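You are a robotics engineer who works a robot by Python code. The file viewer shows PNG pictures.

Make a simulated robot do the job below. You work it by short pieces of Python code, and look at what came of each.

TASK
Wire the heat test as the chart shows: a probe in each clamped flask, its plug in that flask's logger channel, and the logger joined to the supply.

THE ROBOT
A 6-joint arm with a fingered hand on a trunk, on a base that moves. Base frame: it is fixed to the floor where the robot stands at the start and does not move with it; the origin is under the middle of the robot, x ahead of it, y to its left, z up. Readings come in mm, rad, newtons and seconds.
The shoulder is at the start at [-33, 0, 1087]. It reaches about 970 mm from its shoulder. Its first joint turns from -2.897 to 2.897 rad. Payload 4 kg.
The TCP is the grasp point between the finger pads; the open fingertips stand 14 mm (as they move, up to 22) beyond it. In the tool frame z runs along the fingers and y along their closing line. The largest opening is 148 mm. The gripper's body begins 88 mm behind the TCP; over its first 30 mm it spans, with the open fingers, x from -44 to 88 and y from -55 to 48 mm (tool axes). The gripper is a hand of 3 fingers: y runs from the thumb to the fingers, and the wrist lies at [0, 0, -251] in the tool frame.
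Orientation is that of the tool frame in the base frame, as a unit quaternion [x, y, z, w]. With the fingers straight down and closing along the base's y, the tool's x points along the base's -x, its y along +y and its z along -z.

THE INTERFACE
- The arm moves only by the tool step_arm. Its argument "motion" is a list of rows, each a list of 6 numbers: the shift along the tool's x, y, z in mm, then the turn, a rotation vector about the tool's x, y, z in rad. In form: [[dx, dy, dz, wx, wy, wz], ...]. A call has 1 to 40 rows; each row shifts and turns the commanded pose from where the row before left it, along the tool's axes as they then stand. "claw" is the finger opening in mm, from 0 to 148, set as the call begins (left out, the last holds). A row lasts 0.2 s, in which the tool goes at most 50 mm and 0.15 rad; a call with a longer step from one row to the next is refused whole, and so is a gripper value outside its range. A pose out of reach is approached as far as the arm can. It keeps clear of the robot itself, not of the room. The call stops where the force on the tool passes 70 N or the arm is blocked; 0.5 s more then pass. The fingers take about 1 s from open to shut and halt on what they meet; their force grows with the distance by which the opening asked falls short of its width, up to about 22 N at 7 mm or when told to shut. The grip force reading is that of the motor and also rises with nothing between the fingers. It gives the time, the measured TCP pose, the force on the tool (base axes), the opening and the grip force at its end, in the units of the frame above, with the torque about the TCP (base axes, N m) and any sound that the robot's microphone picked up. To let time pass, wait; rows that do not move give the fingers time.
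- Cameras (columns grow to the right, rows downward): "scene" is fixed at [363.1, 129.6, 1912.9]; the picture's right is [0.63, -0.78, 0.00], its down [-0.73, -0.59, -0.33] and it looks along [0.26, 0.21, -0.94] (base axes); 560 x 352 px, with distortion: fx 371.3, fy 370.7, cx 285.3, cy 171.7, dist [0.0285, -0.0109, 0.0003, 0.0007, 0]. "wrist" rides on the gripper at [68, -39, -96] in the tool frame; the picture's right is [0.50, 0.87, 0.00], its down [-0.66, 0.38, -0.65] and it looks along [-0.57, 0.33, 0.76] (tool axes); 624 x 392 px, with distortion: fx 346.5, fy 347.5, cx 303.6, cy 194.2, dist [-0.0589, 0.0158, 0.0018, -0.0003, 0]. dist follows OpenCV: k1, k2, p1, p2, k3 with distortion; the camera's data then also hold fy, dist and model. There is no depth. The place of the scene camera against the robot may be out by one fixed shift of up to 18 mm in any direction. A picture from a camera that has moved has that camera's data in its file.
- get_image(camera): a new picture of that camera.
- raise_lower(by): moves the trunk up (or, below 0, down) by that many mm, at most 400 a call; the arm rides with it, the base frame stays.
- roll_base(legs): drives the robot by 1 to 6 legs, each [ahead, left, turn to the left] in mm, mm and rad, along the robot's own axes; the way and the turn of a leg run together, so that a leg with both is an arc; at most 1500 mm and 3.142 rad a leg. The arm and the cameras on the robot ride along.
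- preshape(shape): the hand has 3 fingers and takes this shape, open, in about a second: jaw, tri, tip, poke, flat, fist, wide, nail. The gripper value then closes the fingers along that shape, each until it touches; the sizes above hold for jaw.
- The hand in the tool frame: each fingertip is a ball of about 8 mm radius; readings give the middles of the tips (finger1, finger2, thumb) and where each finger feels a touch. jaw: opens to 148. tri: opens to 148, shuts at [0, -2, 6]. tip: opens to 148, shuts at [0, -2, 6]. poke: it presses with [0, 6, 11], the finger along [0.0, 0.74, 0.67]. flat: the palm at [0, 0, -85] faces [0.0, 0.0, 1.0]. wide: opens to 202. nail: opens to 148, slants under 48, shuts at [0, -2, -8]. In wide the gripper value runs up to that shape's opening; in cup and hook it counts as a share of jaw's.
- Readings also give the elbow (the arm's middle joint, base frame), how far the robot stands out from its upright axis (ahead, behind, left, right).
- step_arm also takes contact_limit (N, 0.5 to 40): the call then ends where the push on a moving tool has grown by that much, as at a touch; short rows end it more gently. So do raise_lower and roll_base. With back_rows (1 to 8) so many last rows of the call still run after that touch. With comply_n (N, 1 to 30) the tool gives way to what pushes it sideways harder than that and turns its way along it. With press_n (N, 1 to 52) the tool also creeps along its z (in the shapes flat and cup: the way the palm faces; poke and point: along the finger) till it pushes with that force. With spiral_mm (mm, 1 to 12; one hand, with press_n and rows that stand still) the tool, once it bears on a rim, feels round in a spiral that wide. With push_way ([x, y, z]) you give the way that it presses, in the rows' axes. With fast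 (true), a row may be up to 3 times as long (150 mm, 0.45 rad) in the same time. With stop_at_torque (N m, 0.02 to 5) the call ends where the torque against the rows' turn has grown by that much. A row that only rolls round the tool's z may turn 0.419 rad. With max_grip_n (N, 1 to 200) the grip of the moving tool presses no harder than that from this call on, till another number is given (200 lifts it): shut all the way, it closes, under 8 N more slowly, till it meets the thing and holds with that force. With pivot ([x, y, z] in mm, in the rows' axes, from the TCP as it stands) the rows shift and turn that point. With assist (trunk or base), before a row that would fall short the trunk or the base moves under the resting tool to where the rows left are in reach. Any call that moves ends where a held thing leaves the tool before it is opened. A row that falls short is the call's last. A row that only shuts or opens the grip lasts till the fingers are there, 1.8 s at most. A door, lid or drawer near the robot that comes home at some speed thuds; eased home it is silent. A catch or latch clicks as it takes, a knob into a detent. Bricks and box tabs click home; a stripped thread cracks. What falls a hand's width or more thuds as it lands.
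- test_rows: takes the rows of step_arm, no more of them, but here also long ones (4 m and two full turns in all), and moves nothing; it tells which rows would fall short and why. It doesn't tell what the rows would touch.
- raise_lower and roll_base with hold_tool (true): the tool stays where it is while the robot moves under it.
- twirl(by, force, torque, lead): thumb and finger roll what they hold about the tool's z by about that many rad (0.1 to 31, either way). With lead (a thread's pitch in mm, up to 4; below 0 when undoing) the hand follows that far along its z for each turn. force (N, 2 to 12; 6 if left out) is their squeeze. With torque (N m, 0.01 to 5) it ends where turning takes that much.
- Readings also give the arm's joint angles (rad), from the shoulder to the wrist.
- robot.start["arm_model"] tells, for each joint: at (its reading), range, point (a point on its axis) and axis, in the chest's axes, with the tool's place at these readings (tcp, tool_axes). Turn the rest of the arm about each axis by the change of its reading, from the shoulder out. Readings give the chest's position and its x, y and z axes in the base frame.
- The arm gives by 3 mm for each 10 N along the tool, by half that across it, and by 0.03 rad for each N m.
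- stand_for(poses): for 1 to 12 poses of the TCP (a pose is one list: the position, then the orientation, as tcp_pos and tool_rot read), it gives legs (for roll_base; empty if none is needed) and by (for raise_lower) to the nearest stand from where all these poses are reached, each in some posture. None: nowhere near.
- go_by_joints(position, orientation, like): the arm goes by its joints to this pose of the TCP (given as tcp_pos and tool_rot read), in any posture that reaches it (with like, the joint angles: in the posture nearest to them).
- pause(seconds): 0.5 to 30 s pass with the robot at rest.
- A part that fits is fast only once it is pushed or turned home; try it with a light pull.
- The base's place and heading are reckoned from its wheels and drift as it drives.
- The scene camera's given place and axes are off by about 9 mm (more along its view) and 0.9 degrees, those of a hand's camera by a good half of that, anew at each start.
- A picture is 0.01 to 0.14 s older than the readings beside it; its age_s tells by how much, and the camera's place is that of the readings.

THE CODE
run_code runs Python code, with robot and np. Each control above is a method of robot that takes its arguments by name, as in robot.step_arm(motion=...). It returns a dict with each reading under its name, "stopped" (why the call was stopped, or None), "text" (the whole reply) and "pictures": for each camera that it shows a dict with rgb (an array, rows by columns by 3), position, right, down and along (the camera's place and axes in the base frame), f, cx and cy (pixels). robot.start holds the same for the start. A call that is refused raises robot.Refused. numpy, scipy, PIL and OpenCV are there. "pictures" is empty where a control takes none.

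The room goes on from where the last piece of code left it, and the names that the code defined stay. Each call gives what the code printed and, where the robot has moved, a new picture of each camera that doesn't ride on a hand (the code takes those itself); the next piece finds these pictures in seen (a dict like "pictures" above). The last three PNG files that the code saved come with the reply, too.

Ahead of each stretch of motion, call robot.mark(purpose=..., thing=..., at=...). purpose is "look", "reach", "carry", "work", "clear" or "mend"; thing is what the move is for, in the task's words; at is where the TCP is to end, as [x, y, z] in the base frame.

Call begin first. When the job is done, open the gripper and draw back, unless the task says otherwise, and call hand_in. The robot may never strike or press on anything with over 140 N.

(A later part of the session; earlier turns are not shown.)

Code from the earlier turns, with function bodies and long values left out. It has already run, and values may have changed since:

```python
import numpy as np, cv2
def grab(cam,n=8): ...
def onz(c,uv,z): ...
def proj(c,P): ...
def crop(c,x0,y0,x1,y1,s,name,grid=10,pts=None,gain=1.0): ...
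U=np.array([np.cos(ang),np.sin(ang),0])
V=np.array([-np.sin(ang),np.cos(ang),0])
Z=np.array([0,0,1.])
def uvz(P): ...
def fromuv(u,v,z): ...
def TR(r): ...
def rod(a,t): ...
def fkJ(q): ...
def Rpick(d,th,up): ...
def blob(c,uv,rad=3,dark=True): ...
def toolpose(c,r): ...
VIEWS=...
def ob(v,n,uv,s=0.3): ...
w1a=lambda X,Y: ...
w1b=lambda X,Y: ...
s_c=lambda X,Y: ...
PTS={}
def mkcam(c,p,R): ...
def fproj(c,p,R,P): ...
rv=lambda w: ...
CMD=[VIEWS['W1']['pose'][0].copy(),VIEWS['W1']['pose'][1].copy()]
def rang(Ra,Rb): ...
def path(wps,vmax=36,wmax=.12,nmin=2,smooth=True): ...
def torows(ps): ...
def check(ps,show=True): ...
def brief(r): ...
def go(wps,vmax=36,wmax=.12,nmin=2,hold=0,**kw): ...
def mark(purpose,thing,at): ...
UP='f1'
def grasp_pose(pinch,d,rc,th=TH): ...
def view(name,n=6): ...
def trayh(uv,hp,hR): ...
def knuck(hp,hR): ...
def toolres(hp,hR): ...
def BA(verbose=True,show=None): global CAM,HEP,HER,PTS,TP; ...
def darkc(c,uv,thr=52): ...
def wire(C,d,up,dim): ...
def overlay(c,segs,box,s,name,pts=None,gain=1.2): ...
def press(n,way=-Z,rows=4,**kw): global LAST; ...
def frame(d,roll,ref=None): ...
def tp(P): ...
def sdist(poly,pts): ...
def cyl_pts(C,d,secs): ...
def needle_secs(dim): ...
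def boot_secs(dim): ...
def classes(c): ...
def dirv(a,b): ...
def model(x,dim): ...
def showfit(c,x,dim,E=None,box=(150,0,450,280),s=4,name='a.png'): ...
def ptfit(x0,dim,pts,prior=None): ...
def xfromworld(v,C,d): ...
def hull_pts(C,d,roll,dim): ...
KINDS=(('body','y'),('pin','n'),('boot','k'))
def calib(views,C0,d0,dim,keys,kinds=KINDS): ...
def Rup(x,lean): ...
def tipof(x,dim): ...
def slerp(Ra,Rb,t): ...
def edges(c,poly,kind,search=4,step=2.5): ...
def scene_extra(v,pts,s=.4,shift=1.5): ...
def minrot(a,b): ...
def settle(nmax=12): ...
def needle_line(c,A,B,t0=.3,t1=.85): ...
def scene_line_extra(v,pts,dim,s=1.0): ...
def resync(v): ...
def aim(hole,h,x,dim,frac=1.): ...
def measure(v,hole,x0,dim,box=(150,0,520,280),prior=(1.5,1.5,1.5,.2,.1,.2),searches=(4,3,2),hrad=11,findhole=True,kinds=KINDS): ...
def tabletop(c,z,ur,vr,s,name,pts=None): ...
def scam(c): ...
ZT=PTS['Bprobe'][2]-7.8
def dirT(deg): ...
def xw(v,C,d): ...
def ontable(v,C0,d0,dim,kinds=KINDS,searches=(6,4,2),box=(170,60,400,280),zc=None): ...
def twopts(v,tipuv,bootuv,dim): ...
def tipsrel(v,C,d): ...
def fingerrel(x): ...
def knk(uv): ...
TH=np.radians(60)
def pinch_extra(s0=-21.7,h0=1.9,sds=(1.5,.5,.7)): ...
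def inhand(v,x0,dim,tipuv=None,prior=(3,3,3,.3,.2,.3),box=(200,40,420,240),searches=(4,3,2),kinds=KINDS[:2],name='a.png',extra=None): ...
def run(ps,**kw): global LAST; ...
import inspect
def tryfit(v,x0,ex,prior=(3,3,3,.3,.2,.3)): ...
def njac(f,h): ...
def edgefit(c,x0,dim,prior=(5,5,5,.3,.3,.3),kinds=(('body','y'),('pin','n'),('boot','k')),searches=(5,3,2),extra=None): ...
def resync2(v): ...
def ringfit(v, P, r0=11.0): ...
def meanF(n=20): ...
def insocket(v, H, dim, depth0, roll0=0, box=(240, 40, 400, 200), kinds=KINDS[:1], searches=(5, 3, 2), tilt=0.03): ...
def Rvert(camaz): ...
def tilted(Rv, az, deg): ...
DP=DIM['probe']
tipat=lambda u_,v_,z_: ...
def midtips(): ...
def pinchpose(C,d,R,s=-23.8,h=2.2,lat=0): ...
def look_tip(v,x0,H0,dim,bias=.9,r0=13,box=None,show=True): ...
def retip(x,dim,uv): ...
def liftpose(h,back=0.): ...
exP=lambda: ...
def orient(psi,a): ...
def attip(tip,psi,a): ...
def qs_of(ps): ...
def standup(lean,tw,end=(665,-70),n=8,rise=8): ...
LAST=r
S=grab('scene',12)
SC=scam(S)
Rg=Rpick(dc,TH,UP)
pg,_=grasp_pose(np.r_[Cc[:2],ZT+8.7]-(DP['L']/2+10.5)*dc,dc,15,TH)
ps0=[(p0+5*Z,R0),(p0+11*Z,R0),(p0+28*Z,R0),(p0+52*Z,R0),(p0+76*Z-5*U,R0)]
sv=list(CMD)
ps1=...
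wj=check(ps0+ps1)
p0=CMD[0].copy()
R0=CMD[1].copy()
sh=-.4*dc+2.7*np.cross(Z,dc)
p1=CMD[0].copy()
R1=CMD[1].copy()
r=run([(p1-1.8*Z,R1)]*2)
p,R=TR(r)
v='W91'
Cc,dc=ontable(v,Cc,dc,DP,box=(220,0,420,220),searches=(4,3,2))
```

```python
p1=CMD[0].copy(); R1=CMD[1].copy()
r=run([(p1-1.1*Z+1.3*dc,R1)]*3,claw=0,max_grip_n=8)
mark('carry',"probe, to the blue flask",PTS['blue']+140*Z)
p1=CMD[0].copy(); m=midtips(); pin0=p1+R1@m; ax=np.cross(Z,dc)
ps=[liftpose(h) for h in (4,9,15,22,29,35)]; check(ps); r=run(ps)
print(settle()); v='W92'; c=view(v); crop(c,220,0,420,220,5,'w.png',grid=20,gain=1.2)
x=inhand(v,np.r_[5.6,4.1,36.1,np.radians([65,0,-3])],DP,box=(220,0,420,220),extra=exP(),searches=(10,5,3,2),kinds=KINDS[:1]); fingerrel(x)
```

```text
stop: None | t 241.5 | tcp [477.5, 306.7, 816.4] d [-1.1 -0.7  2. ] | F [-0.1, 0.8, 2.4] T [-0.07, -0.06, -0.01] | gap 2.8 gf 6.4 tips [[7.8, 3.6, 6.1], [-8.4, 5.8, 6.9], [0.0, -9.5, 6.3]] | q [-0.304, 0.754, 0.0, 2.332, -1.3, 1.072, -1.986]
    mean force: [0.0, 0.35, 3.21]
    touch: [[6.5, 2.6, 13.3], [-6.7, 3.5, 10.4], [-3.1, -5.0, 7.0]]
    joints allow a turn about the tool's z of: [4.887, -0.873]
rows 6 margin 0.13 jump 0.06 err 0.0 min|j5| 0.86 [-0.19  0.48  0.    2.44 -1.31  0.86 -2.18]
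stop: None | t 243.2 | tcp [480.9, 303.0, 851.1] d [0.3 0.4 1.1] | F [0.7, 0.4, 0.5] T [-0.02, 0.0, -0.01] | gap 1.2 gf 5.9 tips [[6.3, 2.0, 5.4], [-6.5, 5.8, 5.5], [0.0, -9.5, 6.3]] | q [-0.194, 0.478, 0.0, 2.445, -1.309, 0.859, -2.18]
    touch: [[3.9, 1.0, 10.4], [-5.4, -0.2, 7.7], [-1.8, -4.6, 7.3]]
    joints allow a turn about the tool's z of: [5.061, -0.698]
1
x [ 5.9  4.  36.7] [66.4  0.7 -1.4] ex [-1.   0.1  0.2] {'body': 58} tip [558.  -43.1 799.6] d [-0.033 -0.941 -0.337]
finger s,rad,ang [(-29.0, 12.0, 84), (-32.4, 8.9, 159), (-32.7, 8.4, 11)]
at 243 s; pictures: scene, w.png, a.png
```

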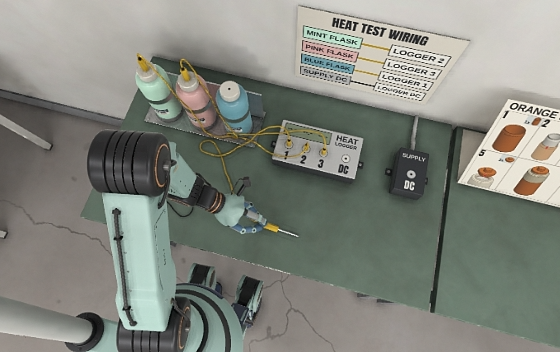

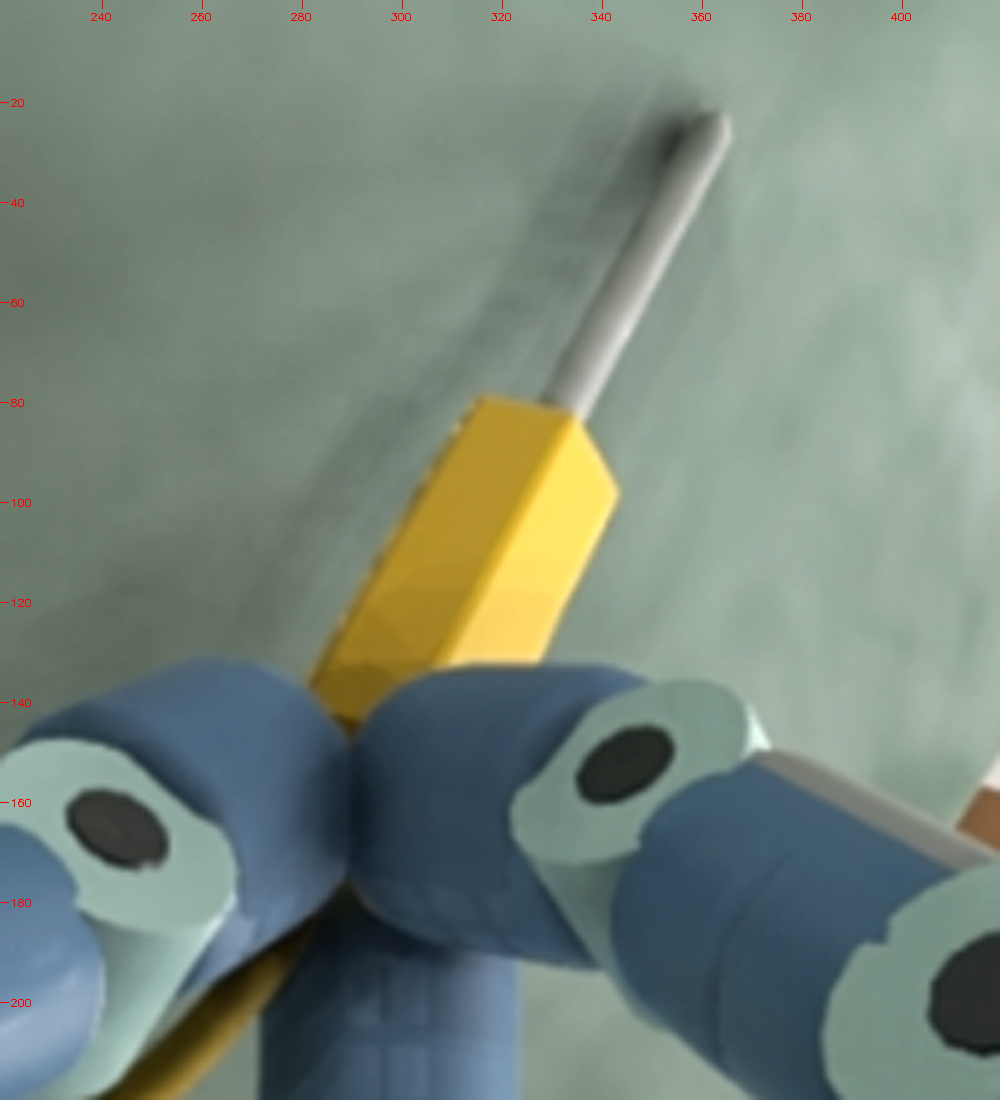

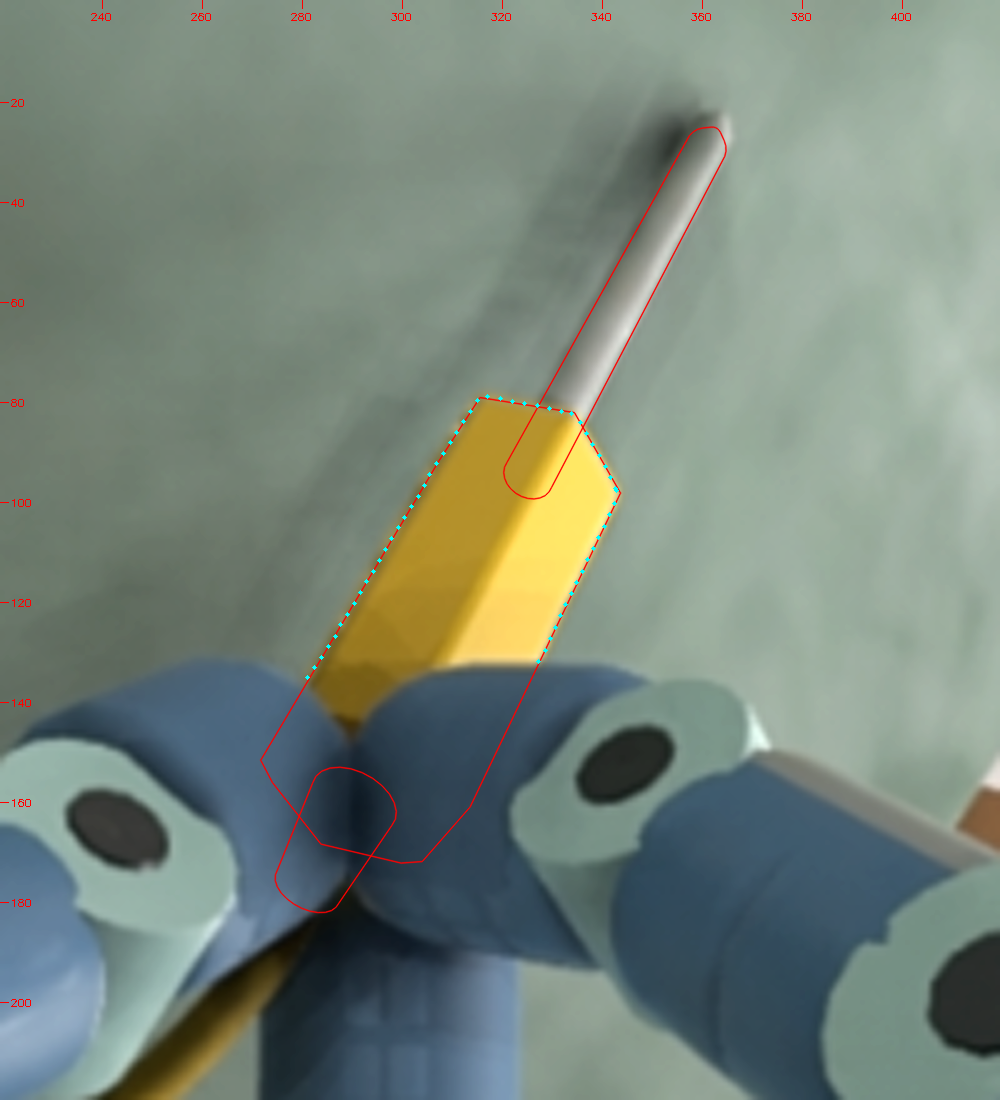

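```python
XPk=np.r_[3.4,2.2,37.6,np.radians([71,-1,-1])]; XP=x.copy(); XP[3]=np.radians(65.4); resync2(v); Rs0=CMD[1].copy(); dX=dirv(XP[3],XP[4]); tX=tipof(XP,DP); tip0=CMD[0]+Rs0@tX; tip0[2]=ZT+1.5
w=standup(150,.1,end=(650,30),rise=16)[:6]; Rq=w[-1][1]
Rf=Rup(XPk,np.radians(168)); pf=PTS['blue']+20*Z-Rf@tipof(XPk,DP)
w+=[(fromuv(690,95,1020),slerp(Rq,Rf,.6)),(fromuv(760,165,1150),Rf),(pf+14*Z-25*U-15*V,Rf),(pf,Rf)]
ps=path(w,vmax=26,wmax=.11); wj=check(ps); print([uvz(p_+R_@tipof(XPk,DP)).round().astype(int).tolist() for p_,R_ in ps[18::2]])
assert wj[2]<1 and wj[0]>.05 and len(ps)<=40
r=run(ps)
print(settle()); v='W93'; c=view(v); crop(c,150,0,500,250,3,'w.png',grid=50,gain=1.1,pts=[tp(tipof(XPk,DP)),proj(CAM[v],PTS['blue'])])
```

```text
rows 34 margin 0.14 jump 0.12 err 0.0 min|j5| 0.41 [-0.12  0.2   0.    1.32 -0.14  1.15 -1.68]
[[655, 30, 834], [682, 71, 881], [705, 100, 922], [729, 125, 965], [755, 151, 1005], [784, 178, 1037], [820, 206, 1066], [854, 229, 1062]]
stop: None | t 250.5 | tcp [679.0, 565.2, 1186.1] d [-1.  -2.1  0.1] | F [0.2, -0.3, -0.4] T [-0.01, -0.01, 0.0] | gap 0.0 gf 4.5 tips [[4.1, 3.3, 5.4], [-7.2, 5.9, 7.4], [0.0, -9.5, 6.3]] | q [-0.119, 0.195, 0.0, 1.33, -0.133, 1.143, -1.684]
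    touch: [-, [-4.3, 2.0, 6.8], [-1.3, -4.0, 6.6]]
    joints allow a turn about the tool's z of: [4.538, -1.222]
2
at 251 s; pictures: scene, w.png
```

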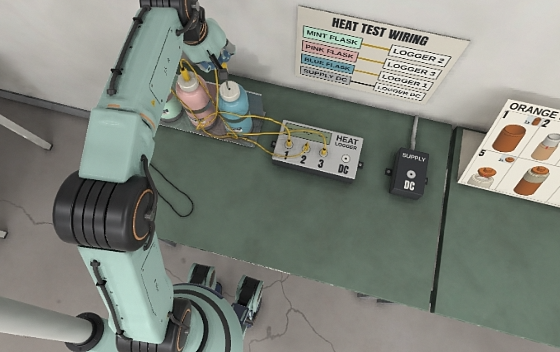

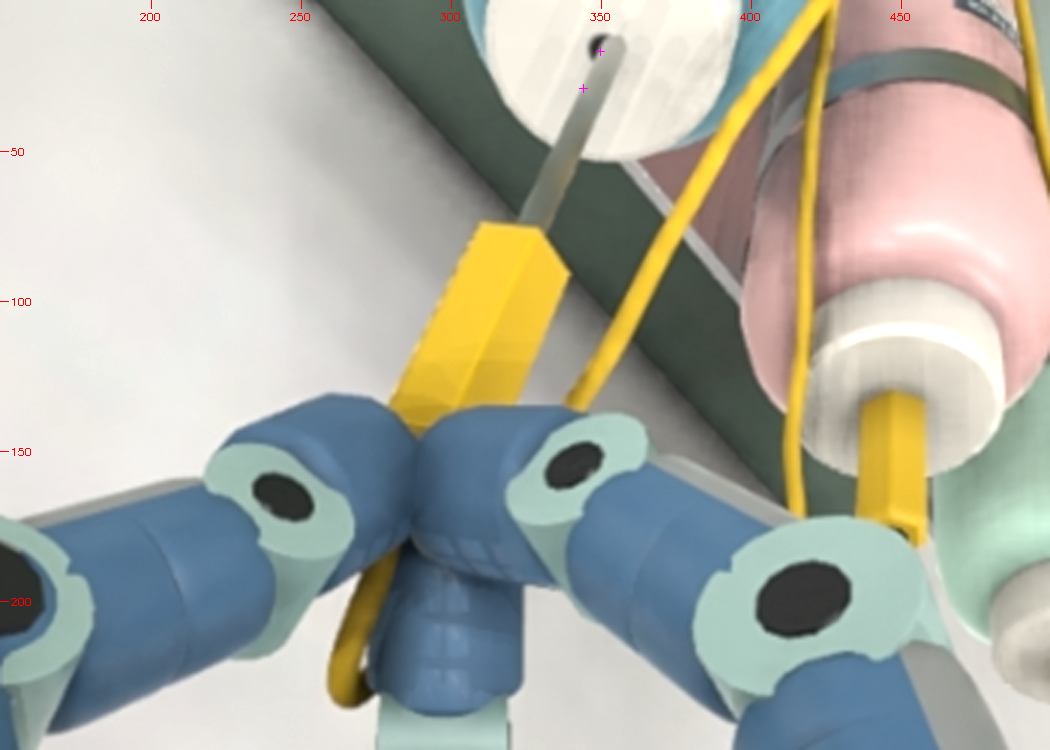

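```python
x=inhand(v,XPk,DP,tipuv=(355.5,13),box=(280,0,400,150),extra=exP(),searches=(3,2,2)); fingerrel(x)
crop(c,335,0,375,35,22,'b.png',grid=5,pts=[proj(CAM[v],PTS['blue'])])
for uv in [(350.5,15.3)]: print(uvz(onz(CAM[v],uv,PTS['blue'][2])))
```

```text
x [ 6.6  2.  36.9] [66.1 -3.6 -7.2] ex [-0.6  0.3  0.2] {'body': 62, 'pin': 97} tip [ 849.4  229.8 1056.2] d [-0.093 -0.02  -0.995]
finger s,rad,ang [(-29.5, 11.4, 98), (-31.6, 8.7, 167), (-32.1, 8.9, 18)]
[ 861.24445435  233.31284078 1035.79466285]
at 251 s; pictures: a.png, b.png
```

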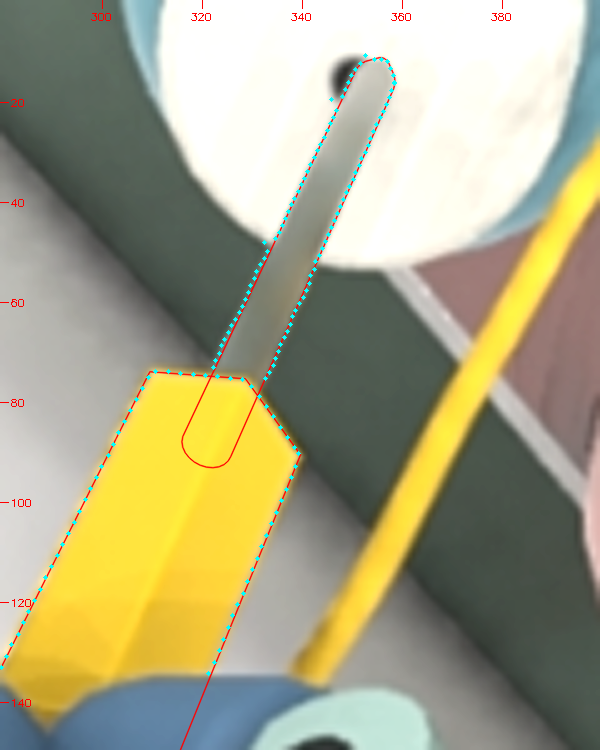

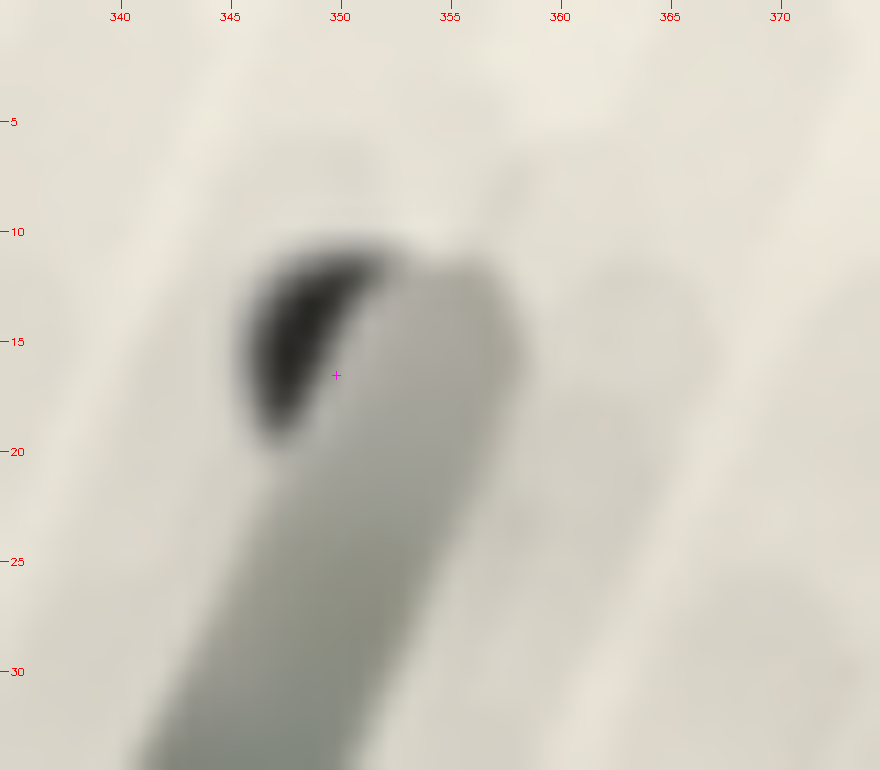

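```python
XP=x.copy(); t=tipof(XP,DP); XP[:3]+=.8*(t-HEP)/np.linalg.norm(t-HEP)
H=onz(CAM[v],(350.7,15.6),PTS['blue'][2]); print(uvz(H))
resync2(v); pe,Ri=aim(H,3.2,XP,DP,frac=.85)
mark('work',"probe, into the blue flask",pe-36*Z)
r=go([(pe+5*Z,Ri),(pe,Ri)],vmax=5,wmax=.03,nmin=3)
print(settle()); v='W94'; c=view(v)
x=inhand(v,XP,DP,box=(280,0,400,150),extra=exP(),searches=(5,3,2,2)); t=tipof(x,DP); x[:3]+=.8*(t-HEP)/np.linalg.norm(t-HEP)
p,R=VIEWS[v]['pose']; print('tip-hole',uvz(p+R@tipof(x,DP)-H).round(1)); crop(c,335,0,380,40,20,'b.png',grid=5,pts=[tp(tipof(x,DP)),proj(CAM[v],H)])
```

```text
[ 861.26853017  233.54141738 1035.79466285]
rows 6 margin 0.88 jump 0.05 err 0.0 min|j5| 0.98 [-0.11  0.15  0.    1.46 -0.13  0.98 -1.67]
stop: None | t 252.2 | tcp [679.5, 567.7, 1170.0] d [-0.6  0.1  0.4] | F [-0.1, -1.3, -0.9] T [0.02, -0.03, 0.02] | gap 0.0 gf 5.2 tips [[4.5, 2.2, 5.2], [-7.5, 6.4, 7.0], [-0.2, -8.6, 6.5]] | q [-0.115, 0.148, 0.0, 1.463, -0.131, 0.977, -1.669]
    touch: [-, [-3.8, 1.8, 7.0], [-0.6, -4.0, 7.2]]
    joints allow a turn about the tool's z of: [4.538, -1.222]
4
x [ 6.1  2.4 38.4] [64.3 -4.9 -8.1] ex [-1.3  1.   1.2] {'body': 64, 'pin': 98} tip [ 858.1  232.9 1039.5] d [-0.054 -0.015 -0.998]
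tip-hole [-2.8 -0.5  3. ]
at 253 s; pictures: scene, a.png, b.png
```

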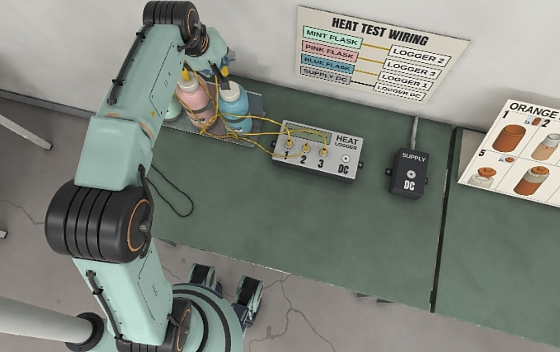

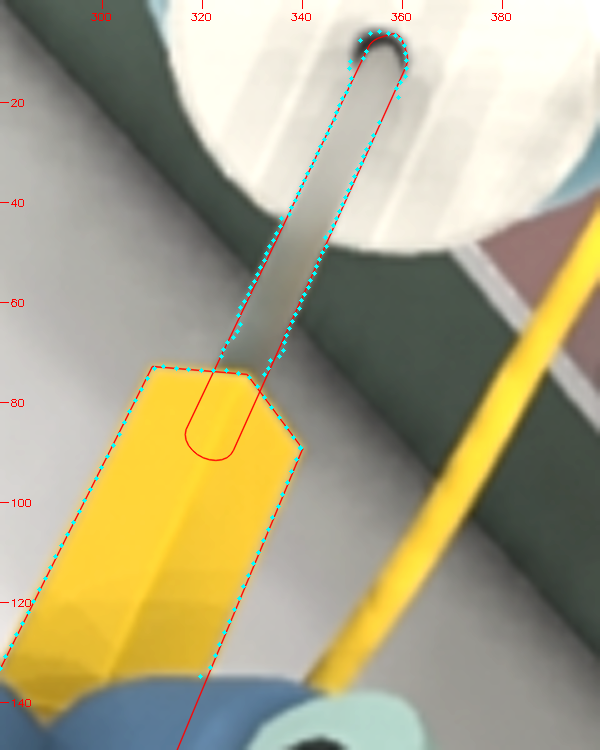

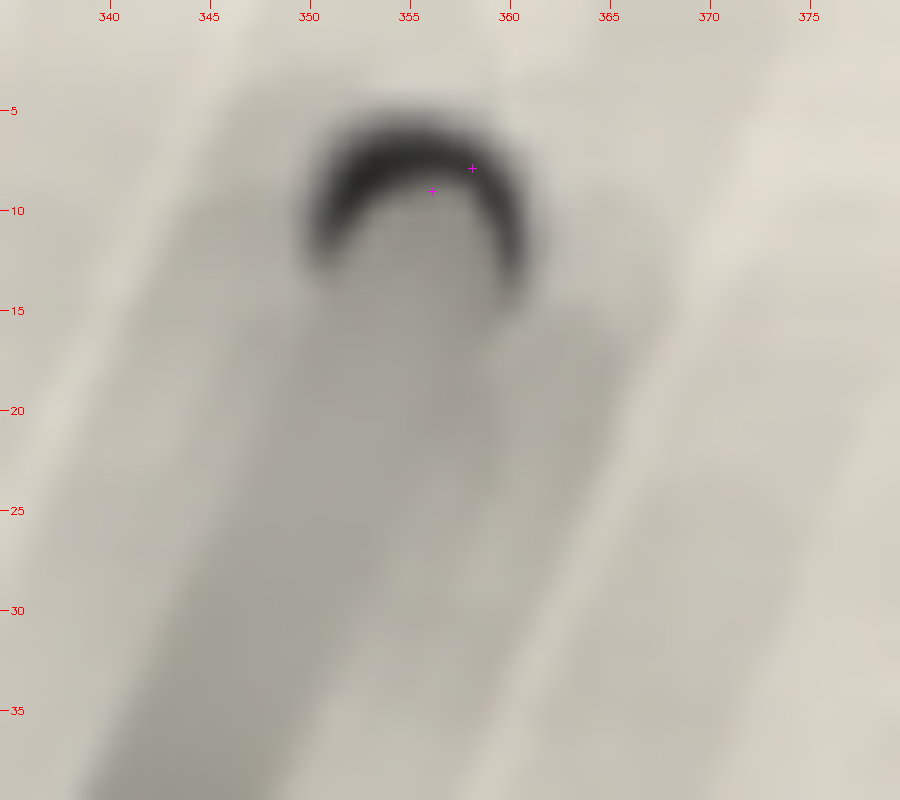

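```python
H=onz(CAM[v],(355.5,10.6),PTS['blue'][2]); XP=retip(x,DP,(356.2,10.2)); off=H-(p+R@tipof(XP,DP)); print(uvz(H),uvz(off)); h0=-off[2]; off[2]=0
dv=R@dirv(XP[3],XP[4]); dv[2]=0
Ts3=VIEWS[v]['pose'][0].copy(); p0=CMD[0].copy(); R0=CMD[1].copy()
hs=[.8,2.2,3.8,5.6,8,11.5,16,20.5,25,29,32,34.5]
ps=[(p0+off*min(1,(h+.4)/1.6)+dv*.6*max(0,h-5)*1.5-h*Z,R0) for h in hs]
r=run(ps,contact_limit=3.2)
print(settle()); v='W95'; c=view(v); mv=uvz(VIEWS[v]['pose'][0]-Ts3); print('moved',mv.round(1))
y,xx=insocket(v,H,DP,-mv[2]-h0,XP[5],box=(250,0,400,170),tilt=.05); fingerrel(xx)
```

```text
[ 862.16307761  233.99596983 1035.79466285] [ 2.2911598   0.78466473 -3.6805789 ]
stop: None | t 255.4 | tcp [681.0, 567.9, 1136.9] d [ 0.3 -0.4  1.8] | F [-0.4, -0.5, 2.3] T [0.01, -0.02, -0.02] | gap 0.0 gf 8.1 tips [[4.5, 2.2, 5.2], [-7.4, 5.6, 6.7], [0.2, -9.5, 6.0]] | q [-0.113, 0.162, 0.0, 1.539, -0.14, 0.888, -1.655]
    touch: [-, [-4.8, 1.7, 7.0], -]
    joints allow a turn about the tool's z of: [4.538, -1.222]
1
moved [  0.6  -0.3 -33.3]
depth 29.9 of 71.1 tilt [-2.3 -0.7] roll -13 off [ 0.06 -0.42] {'body': 78}
finger s,rad,ang [(-30.7, 13.9, 91), (-33.7, 8.1, 152), (-33.4, 11.6, 35)]
at 255 s; pictures: scene, a.png
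```

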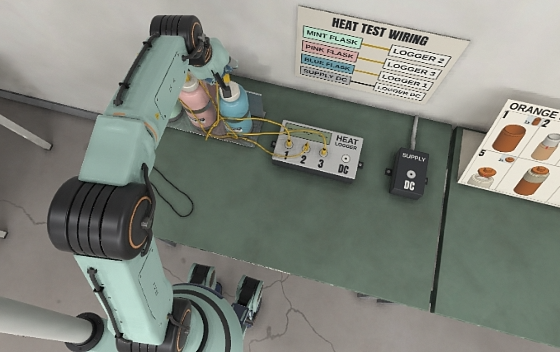

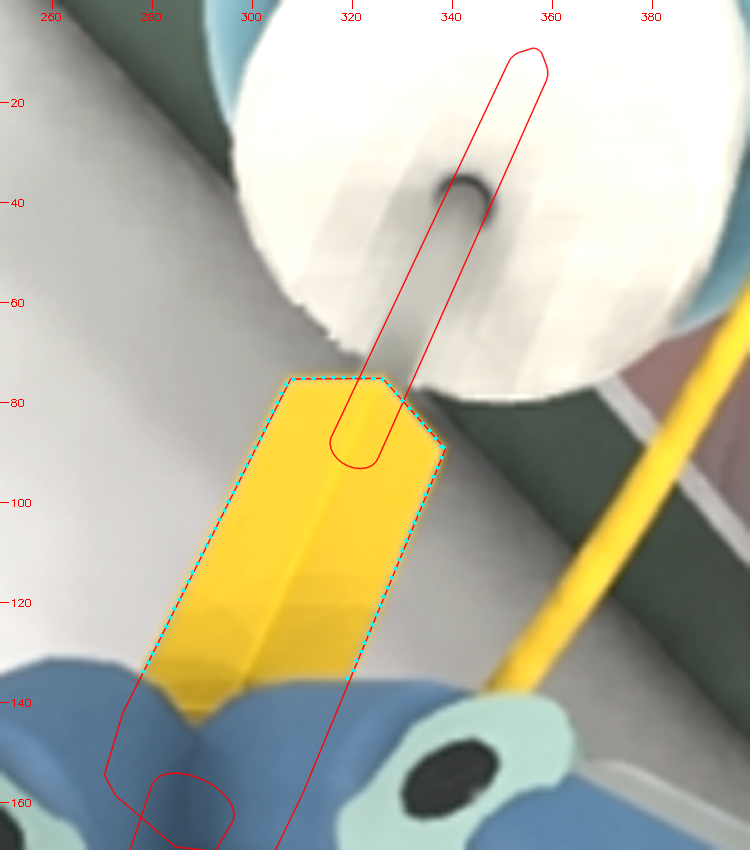

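```python
HB=H.copy(); zs=HB[2]-y[0]+DP['pin']+DP['L']
CMD[0],CMD[1]=TR(LAST); Rv=slerp(np.eye(3),minrot(CMD[1]@Z,-Z),.92)@CMD[1]@rod(Z,-.05); pv=np.r_[HB[:2],zs+8.5]+1.5*U-Rv@(6*Z)
mark('work',"probe in the blue flask, pressed home",pv-41*Z)
p0=CMD[0].copy(); print(uvz(pv-p0))
ps=path([(p0+.5*(pv-p0)+1.5*Z,slerp(CMD[1],Rv,.5)),(pv,Rv)],vmax=5,wmax=.08); check(ps)
r=run(ps,claw=17)
print(settle()); v='W96'; c=view(v)
y,xx=insocket(v,HB,DP,30,xx[5]+.05,box=(230,30,400,220),tilt=.05,searches=(8,4,2)); fingerrel(xx)
```

```text
[ 8.48715558 -1.08708314 -0.87141191]
rows 7 margin 0.53 jump 0.11 err 0.0 min|j5| 0.93 [-0.07  0.46  0.    1.01 -0.02  1.48 -1.81]
stop: None | t 257.4 | tcp [688.5, 569.8, 1134.0] d [-0.7 -0.6 -2. ] | F [-1.1, 0.2, 0.1] T [0.03, 0.01, -0.01] | gap 17.1 gf 0.1 tips [[13.6, 8.4, 5.9], [-15.1, 8.1, 5.3], [0.3, -17.1, 5.6]] | q [-0.072, 0.449, 0.0, 1.033, -0.019, 1.464, -1.805]
    joints allow a turn about the tool's z of: [4.712, -1.222]
1
depth 29.8 of 71.1 tilt [-0.5 -0.2] roll -6 off [1.21 0.1 ] {'body': 70}
finger s,rad,ang [(-28.3, 16.9, 96), (-30.1, 16.2, -144), (-29.5, 17.1, -19)]
at 257 s; pictures: scene, a.png
```

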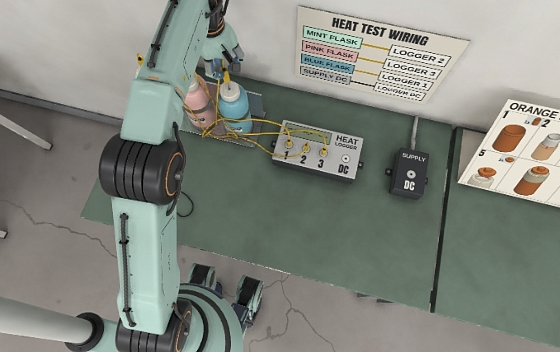

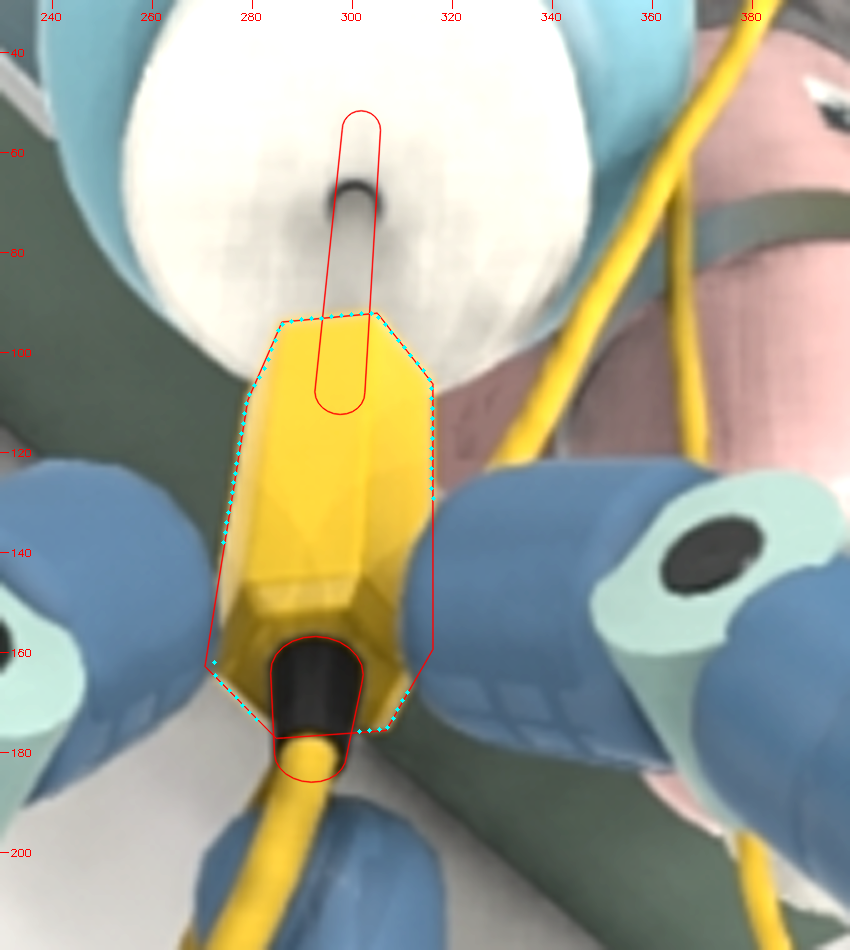

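```python
p0=CMD[0].copy(); R0=CMD[1].copy(); p1=p0+1.5*Z
r=run([(p1,R0)]*2,claw=0,max_grip_n=14); z0=r['tcp_pos'][2]
r=press(24,rows=19); print('down',z0-r['tcp_pos'][2])
print(settle()); v='W97'; c=view(v)
y,xx=insocket(v,HB,DP,float(np.clip(30+z0-r['tcp_pos'][2]-1,30,71)),xx[5],box=(220,40,380,220)); fingerrel(xx)
```

```text
stop: None | t 258.5 | tcp [687.7, 569.2, 1136.4] d [-1.5 -1.2 -1.1] | F [-0.5, -1.3, 1.4] T [0.03, 0.06, 0.02] | gap 0.1 gf 14.0 tips [[9.0, 5.0, 7.5], [-8.3, 5.2, 5.8], [0.3, -8.3, 7.3]] | q [-0.072, 0.449, 0.0, 1.028, -0.019, 1.471, -1.805]
    touch: [[6.3, 4.1, 13.4], [-5.1, 3.4, 9.2], [0.3, -2.5, 7.0]]
    joints allow a turn about the tool's z of: [4.712, -1.047]
stop: None | t 262.5 | tcp [686.9, 568.8, 1095.7] d [ -2.3  -1.6 -41.8] | F [-1.8, -1.9, 24.1] T [0.02, 0.18, 0.02] | gap 0.1 gf 14.1 tips [[7.5, 5.0, 6.9], [-8.3, 5.2, 5.8], [0.0, -7.6, 6.4]] | q [-0.068, 0.452, 0.0, 1.145, -0.016, 1.347, -1.806]
    mean force: [-2.02, -1.95, 11.93]
    touch: [[5.8, 4.3, 13.6], [-5.7, 3.7, 11.6], [-0.2, -3.6, 8.5]]
    joints allow a turn about the tool's z of: [4.712, -1.222]
    heard: snap
down 40.700000000000045
1
depth 70.3 of 71.1 tilt [-0.3 -0.4] roll 0 off [0.03 0.15] {'body': 52}
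finger s,rad,ang [(-29.0, 9.9, 85), (-30.8, 8.1, -153), (-29.9, 8.5, -21)]
at 263 s; pictures: scene, a.png
```

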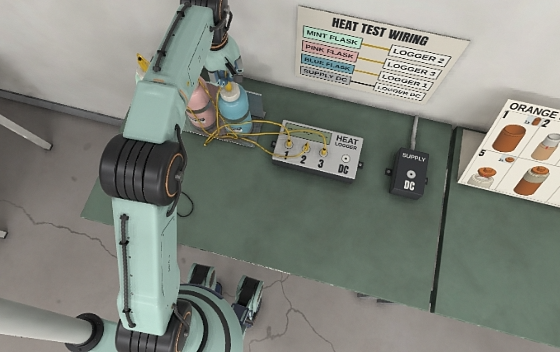

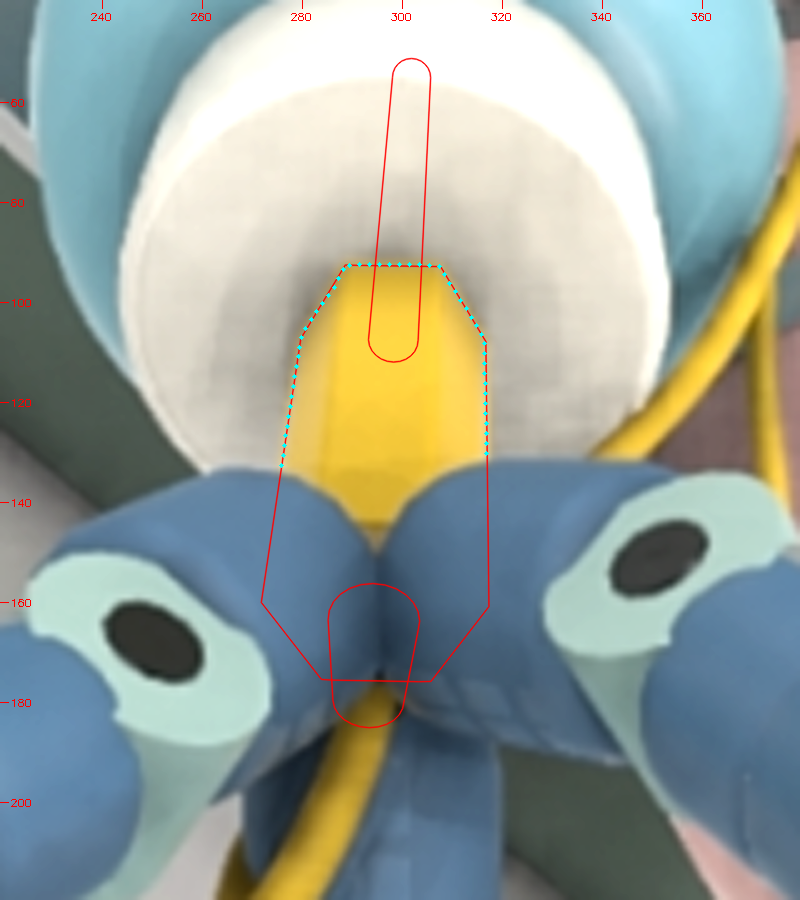

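```python
tabletop(SC,ZT+7,(500,760),(260,600),3.6,'s.png')
S2=grab('scene',8); tabletop(scam(S2),ZT+4,(440,900),(-420,620),1.2,'s2.png')
```

```text
at 263 s; pictures: s.png, s2.png
```

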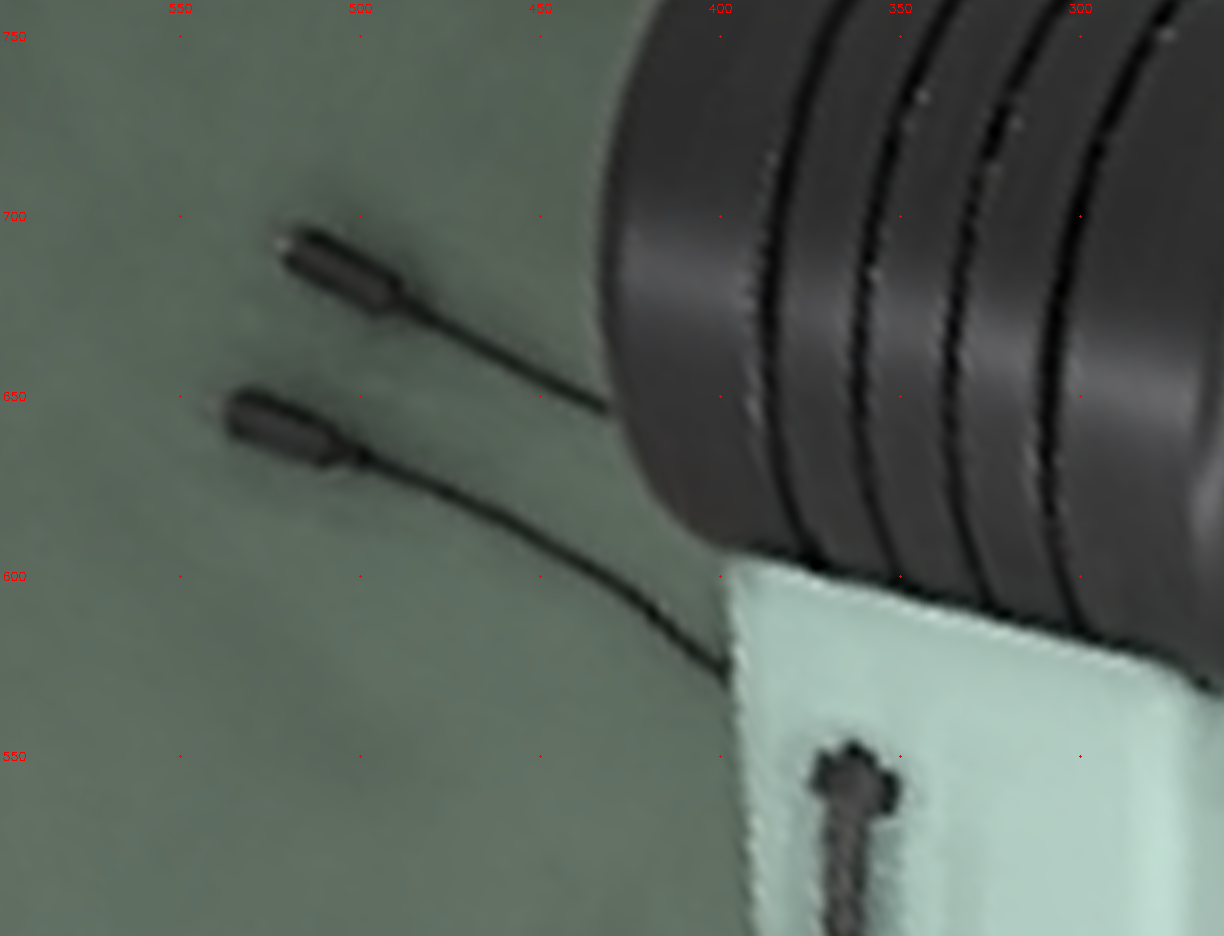

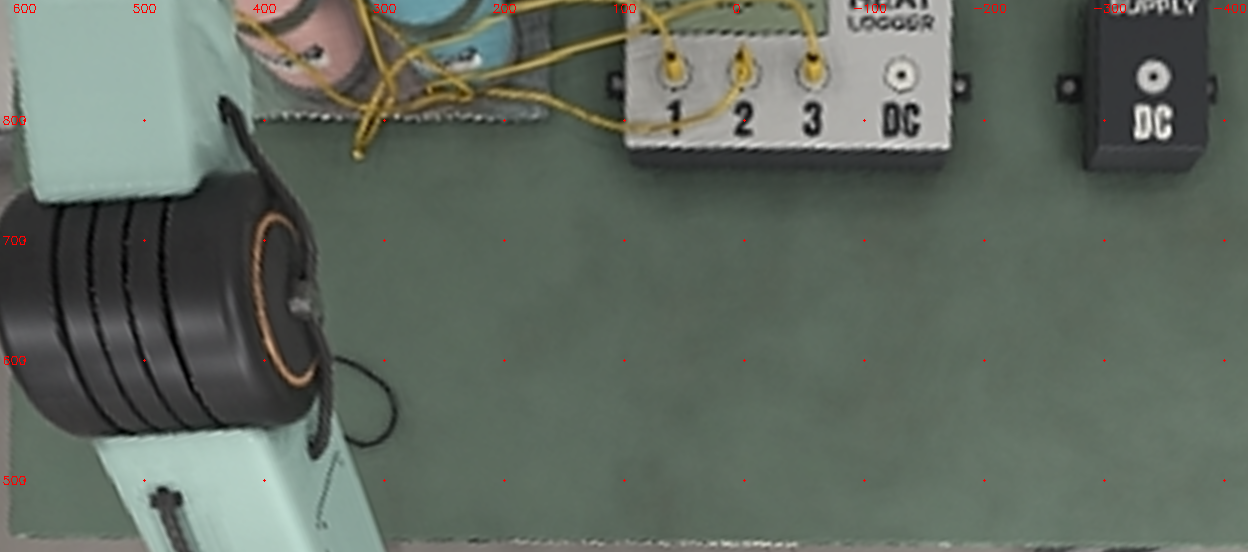

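```python
CMD[0],CMD[1]=TR(LAST); CMD[0]=CMD[0]-6.5*Z; p0=CMD[0].copy(); R0=CMD[1].copy()
Ck=fromuv(641.5,521.5,ZT+7); dk=dirT(71)
Rg=Rpick(dk,TH,UP); pg,_=grasp_pose(np.r_[Ck[:2],ZT+8.7]-(15+11)*dk,dk,15,TH)
ps0=[(p0+4*Z,R0),(p0+10*Z,R0),(p0+27*Z,R0),(p0+50*Z,R0),(p0+72*Z-6*U,R0)]
sv=list(CMD); CMD[0],CMD[1]=ps0[-1]
ps1=path([(fromuv(755,280,1155),slerp(R0,Rg,.18)),(fromuv(655,410,1000),slerp(R0,Rg,.7)),(pg+75*Z-14*dk,slerp(R0,Rg,.97)),(pg+35*Z-8*dk,Rg)],vmax=40,wmax=.135); CMD[0],CMD[1]=sv
wj=check(ps0+ps1); assert wj[2]<1 and wj[0]>.05
mark('clear',"probe in the blue flask",ps0[-1][0]); r=run(ps0,claw=32)
mark('reach',"first plug of the black supply lead",pg); r=run(ps1,claw=14.5)
print(settle()); v='W98'; c=view(v,10); crop(c,0,0,624,392,2,'w.png',grid=50,gain=1.4)
tabletop(CAM[v],ZT+7,(600,720),(450,570),9,'t.png')
```

```text
rows 23 margin 0.13 jump 0.26 err 0.1 min|j5| 0.80 [-0.27  0.63  0.    2.41  2.21  1.04 -2.17]
stop: None | t 264.0 | tcp [682.4, 567.0, 1155.3] d [ 1.   0.7 -5.9] | F [-0.1, -1.0, 0.2] T [0.04, 0.04, 0.0] | gap 31.4 gf 0.1 tips [[20.9, 13.2, 5.8], [-21.1, 12.4, 5.8], [0.0, -24.1, 6.0]] | q [-0.073, 0.433, 0.0, 0.998, -0.019, 1.513, -1.803]
    joints allow a turn about the tool's z of: [4.712, -1.047]
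stop: None | t 268.0 | tcp [373.0, 704.0, 845.6] d [ 1.5 -1.  -7.9] | F [-0.4, -0.2, -0.5] T [0.04, 0.0, -0.03] | gap 14.9 gf 0.1 tips [[13.4, 8.4, 5.6], [-14.1, 8.5, 5.5], [-0.3, -15.0, 5.7]] | q [-0.265, 0.646, 0.0, 2.402, 2.206, 1.042, -2.183]
    joints allow a turn about the tool's z of: [5.061, -0.698]
1
at 268 s; pictures: scene, w.png, t.png
```

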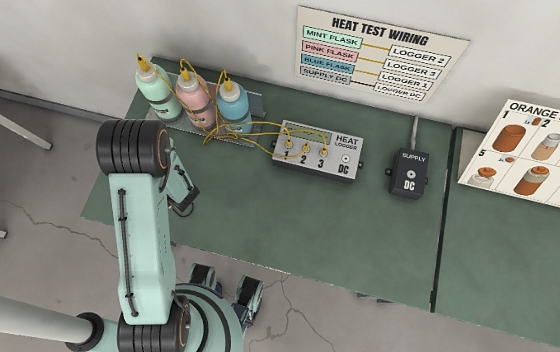

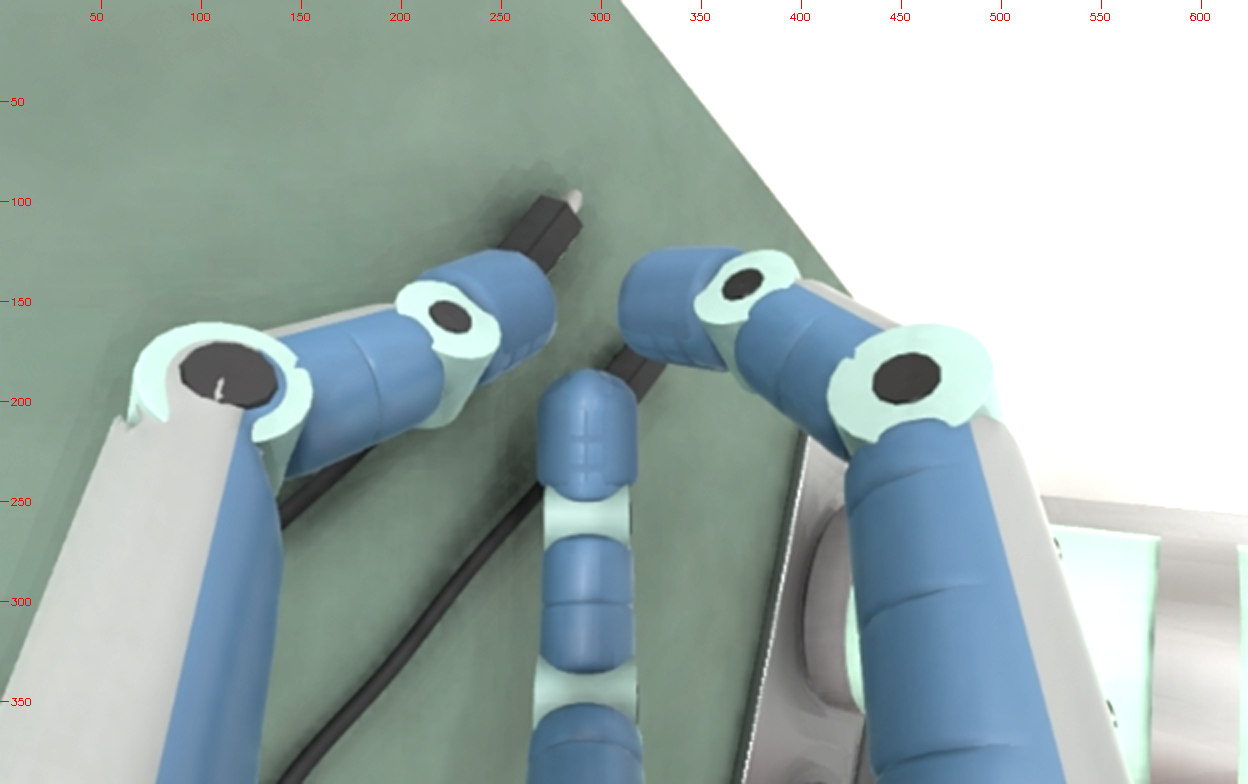

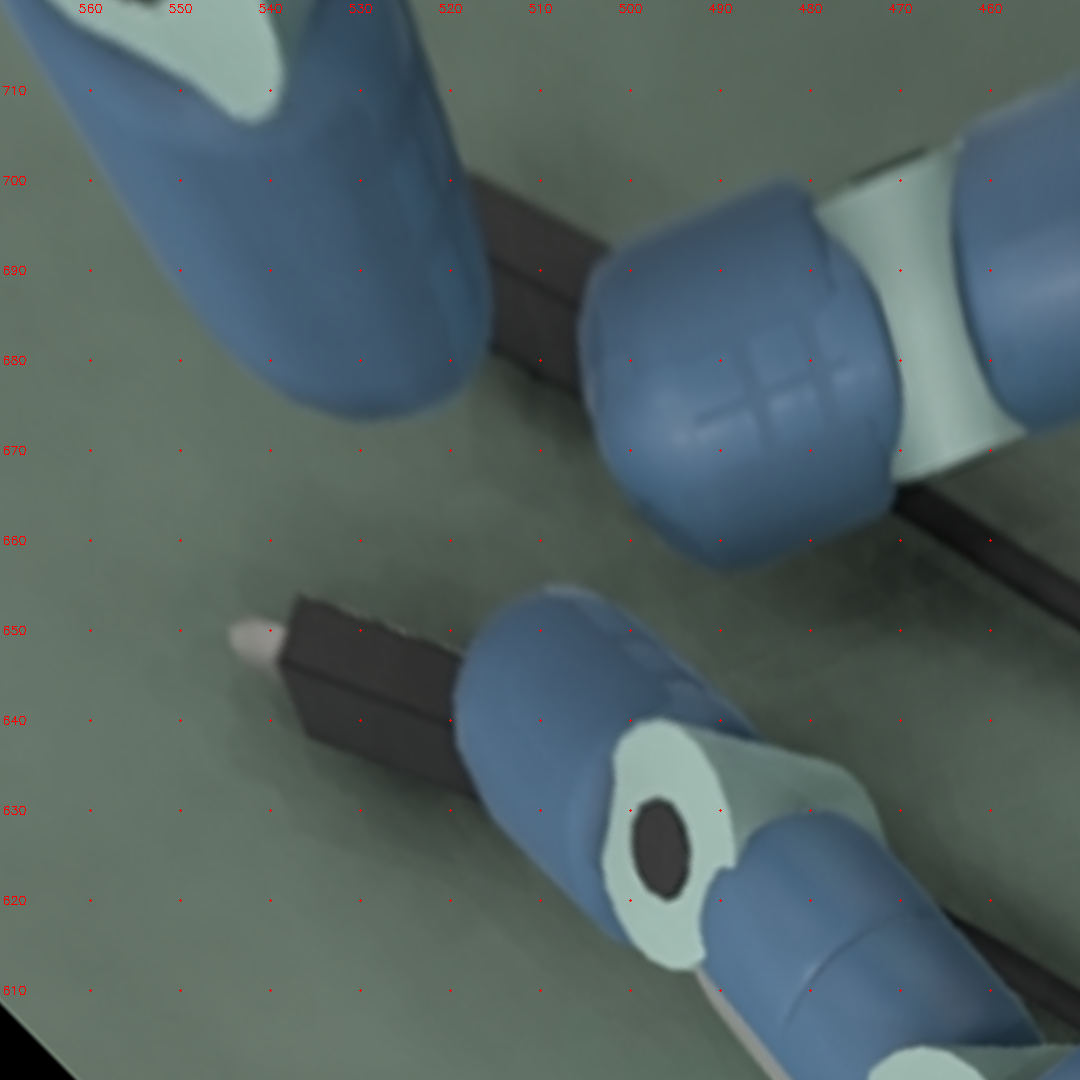

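```python
def gam(c,g=.55):
    d=dict(c); d['rgb']=(255*(np.clip(c['f64'],0,255)/255)**g).astype(np.uint8); return d
crop(gam(c),235,80,305,145,14,'a.png',grid=5)
crop(gam(VIEWS['W73']['c']),560,65,615,130,14,'b.png',grid=5)
crop(gam(VIEWS['W68']['c']),565,255,624,305,16,'c.png',grid=5)
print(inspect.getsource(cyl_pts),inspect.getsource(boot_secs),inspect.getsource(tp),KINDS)
```

```text
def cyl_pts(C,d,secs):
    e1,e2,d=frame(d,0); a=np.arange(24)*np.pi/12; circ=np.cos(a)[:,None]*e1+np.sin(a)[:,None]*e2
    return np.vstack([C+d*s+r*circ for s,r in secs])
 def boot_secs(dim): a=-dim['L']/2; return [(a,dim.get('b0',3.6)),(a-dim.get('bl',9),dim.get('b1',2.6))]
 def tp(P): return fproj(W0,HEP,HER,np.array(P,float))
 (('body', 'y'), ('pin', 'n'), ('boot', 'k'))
at 268 s; pictures: a.png, b.png, c.png
```

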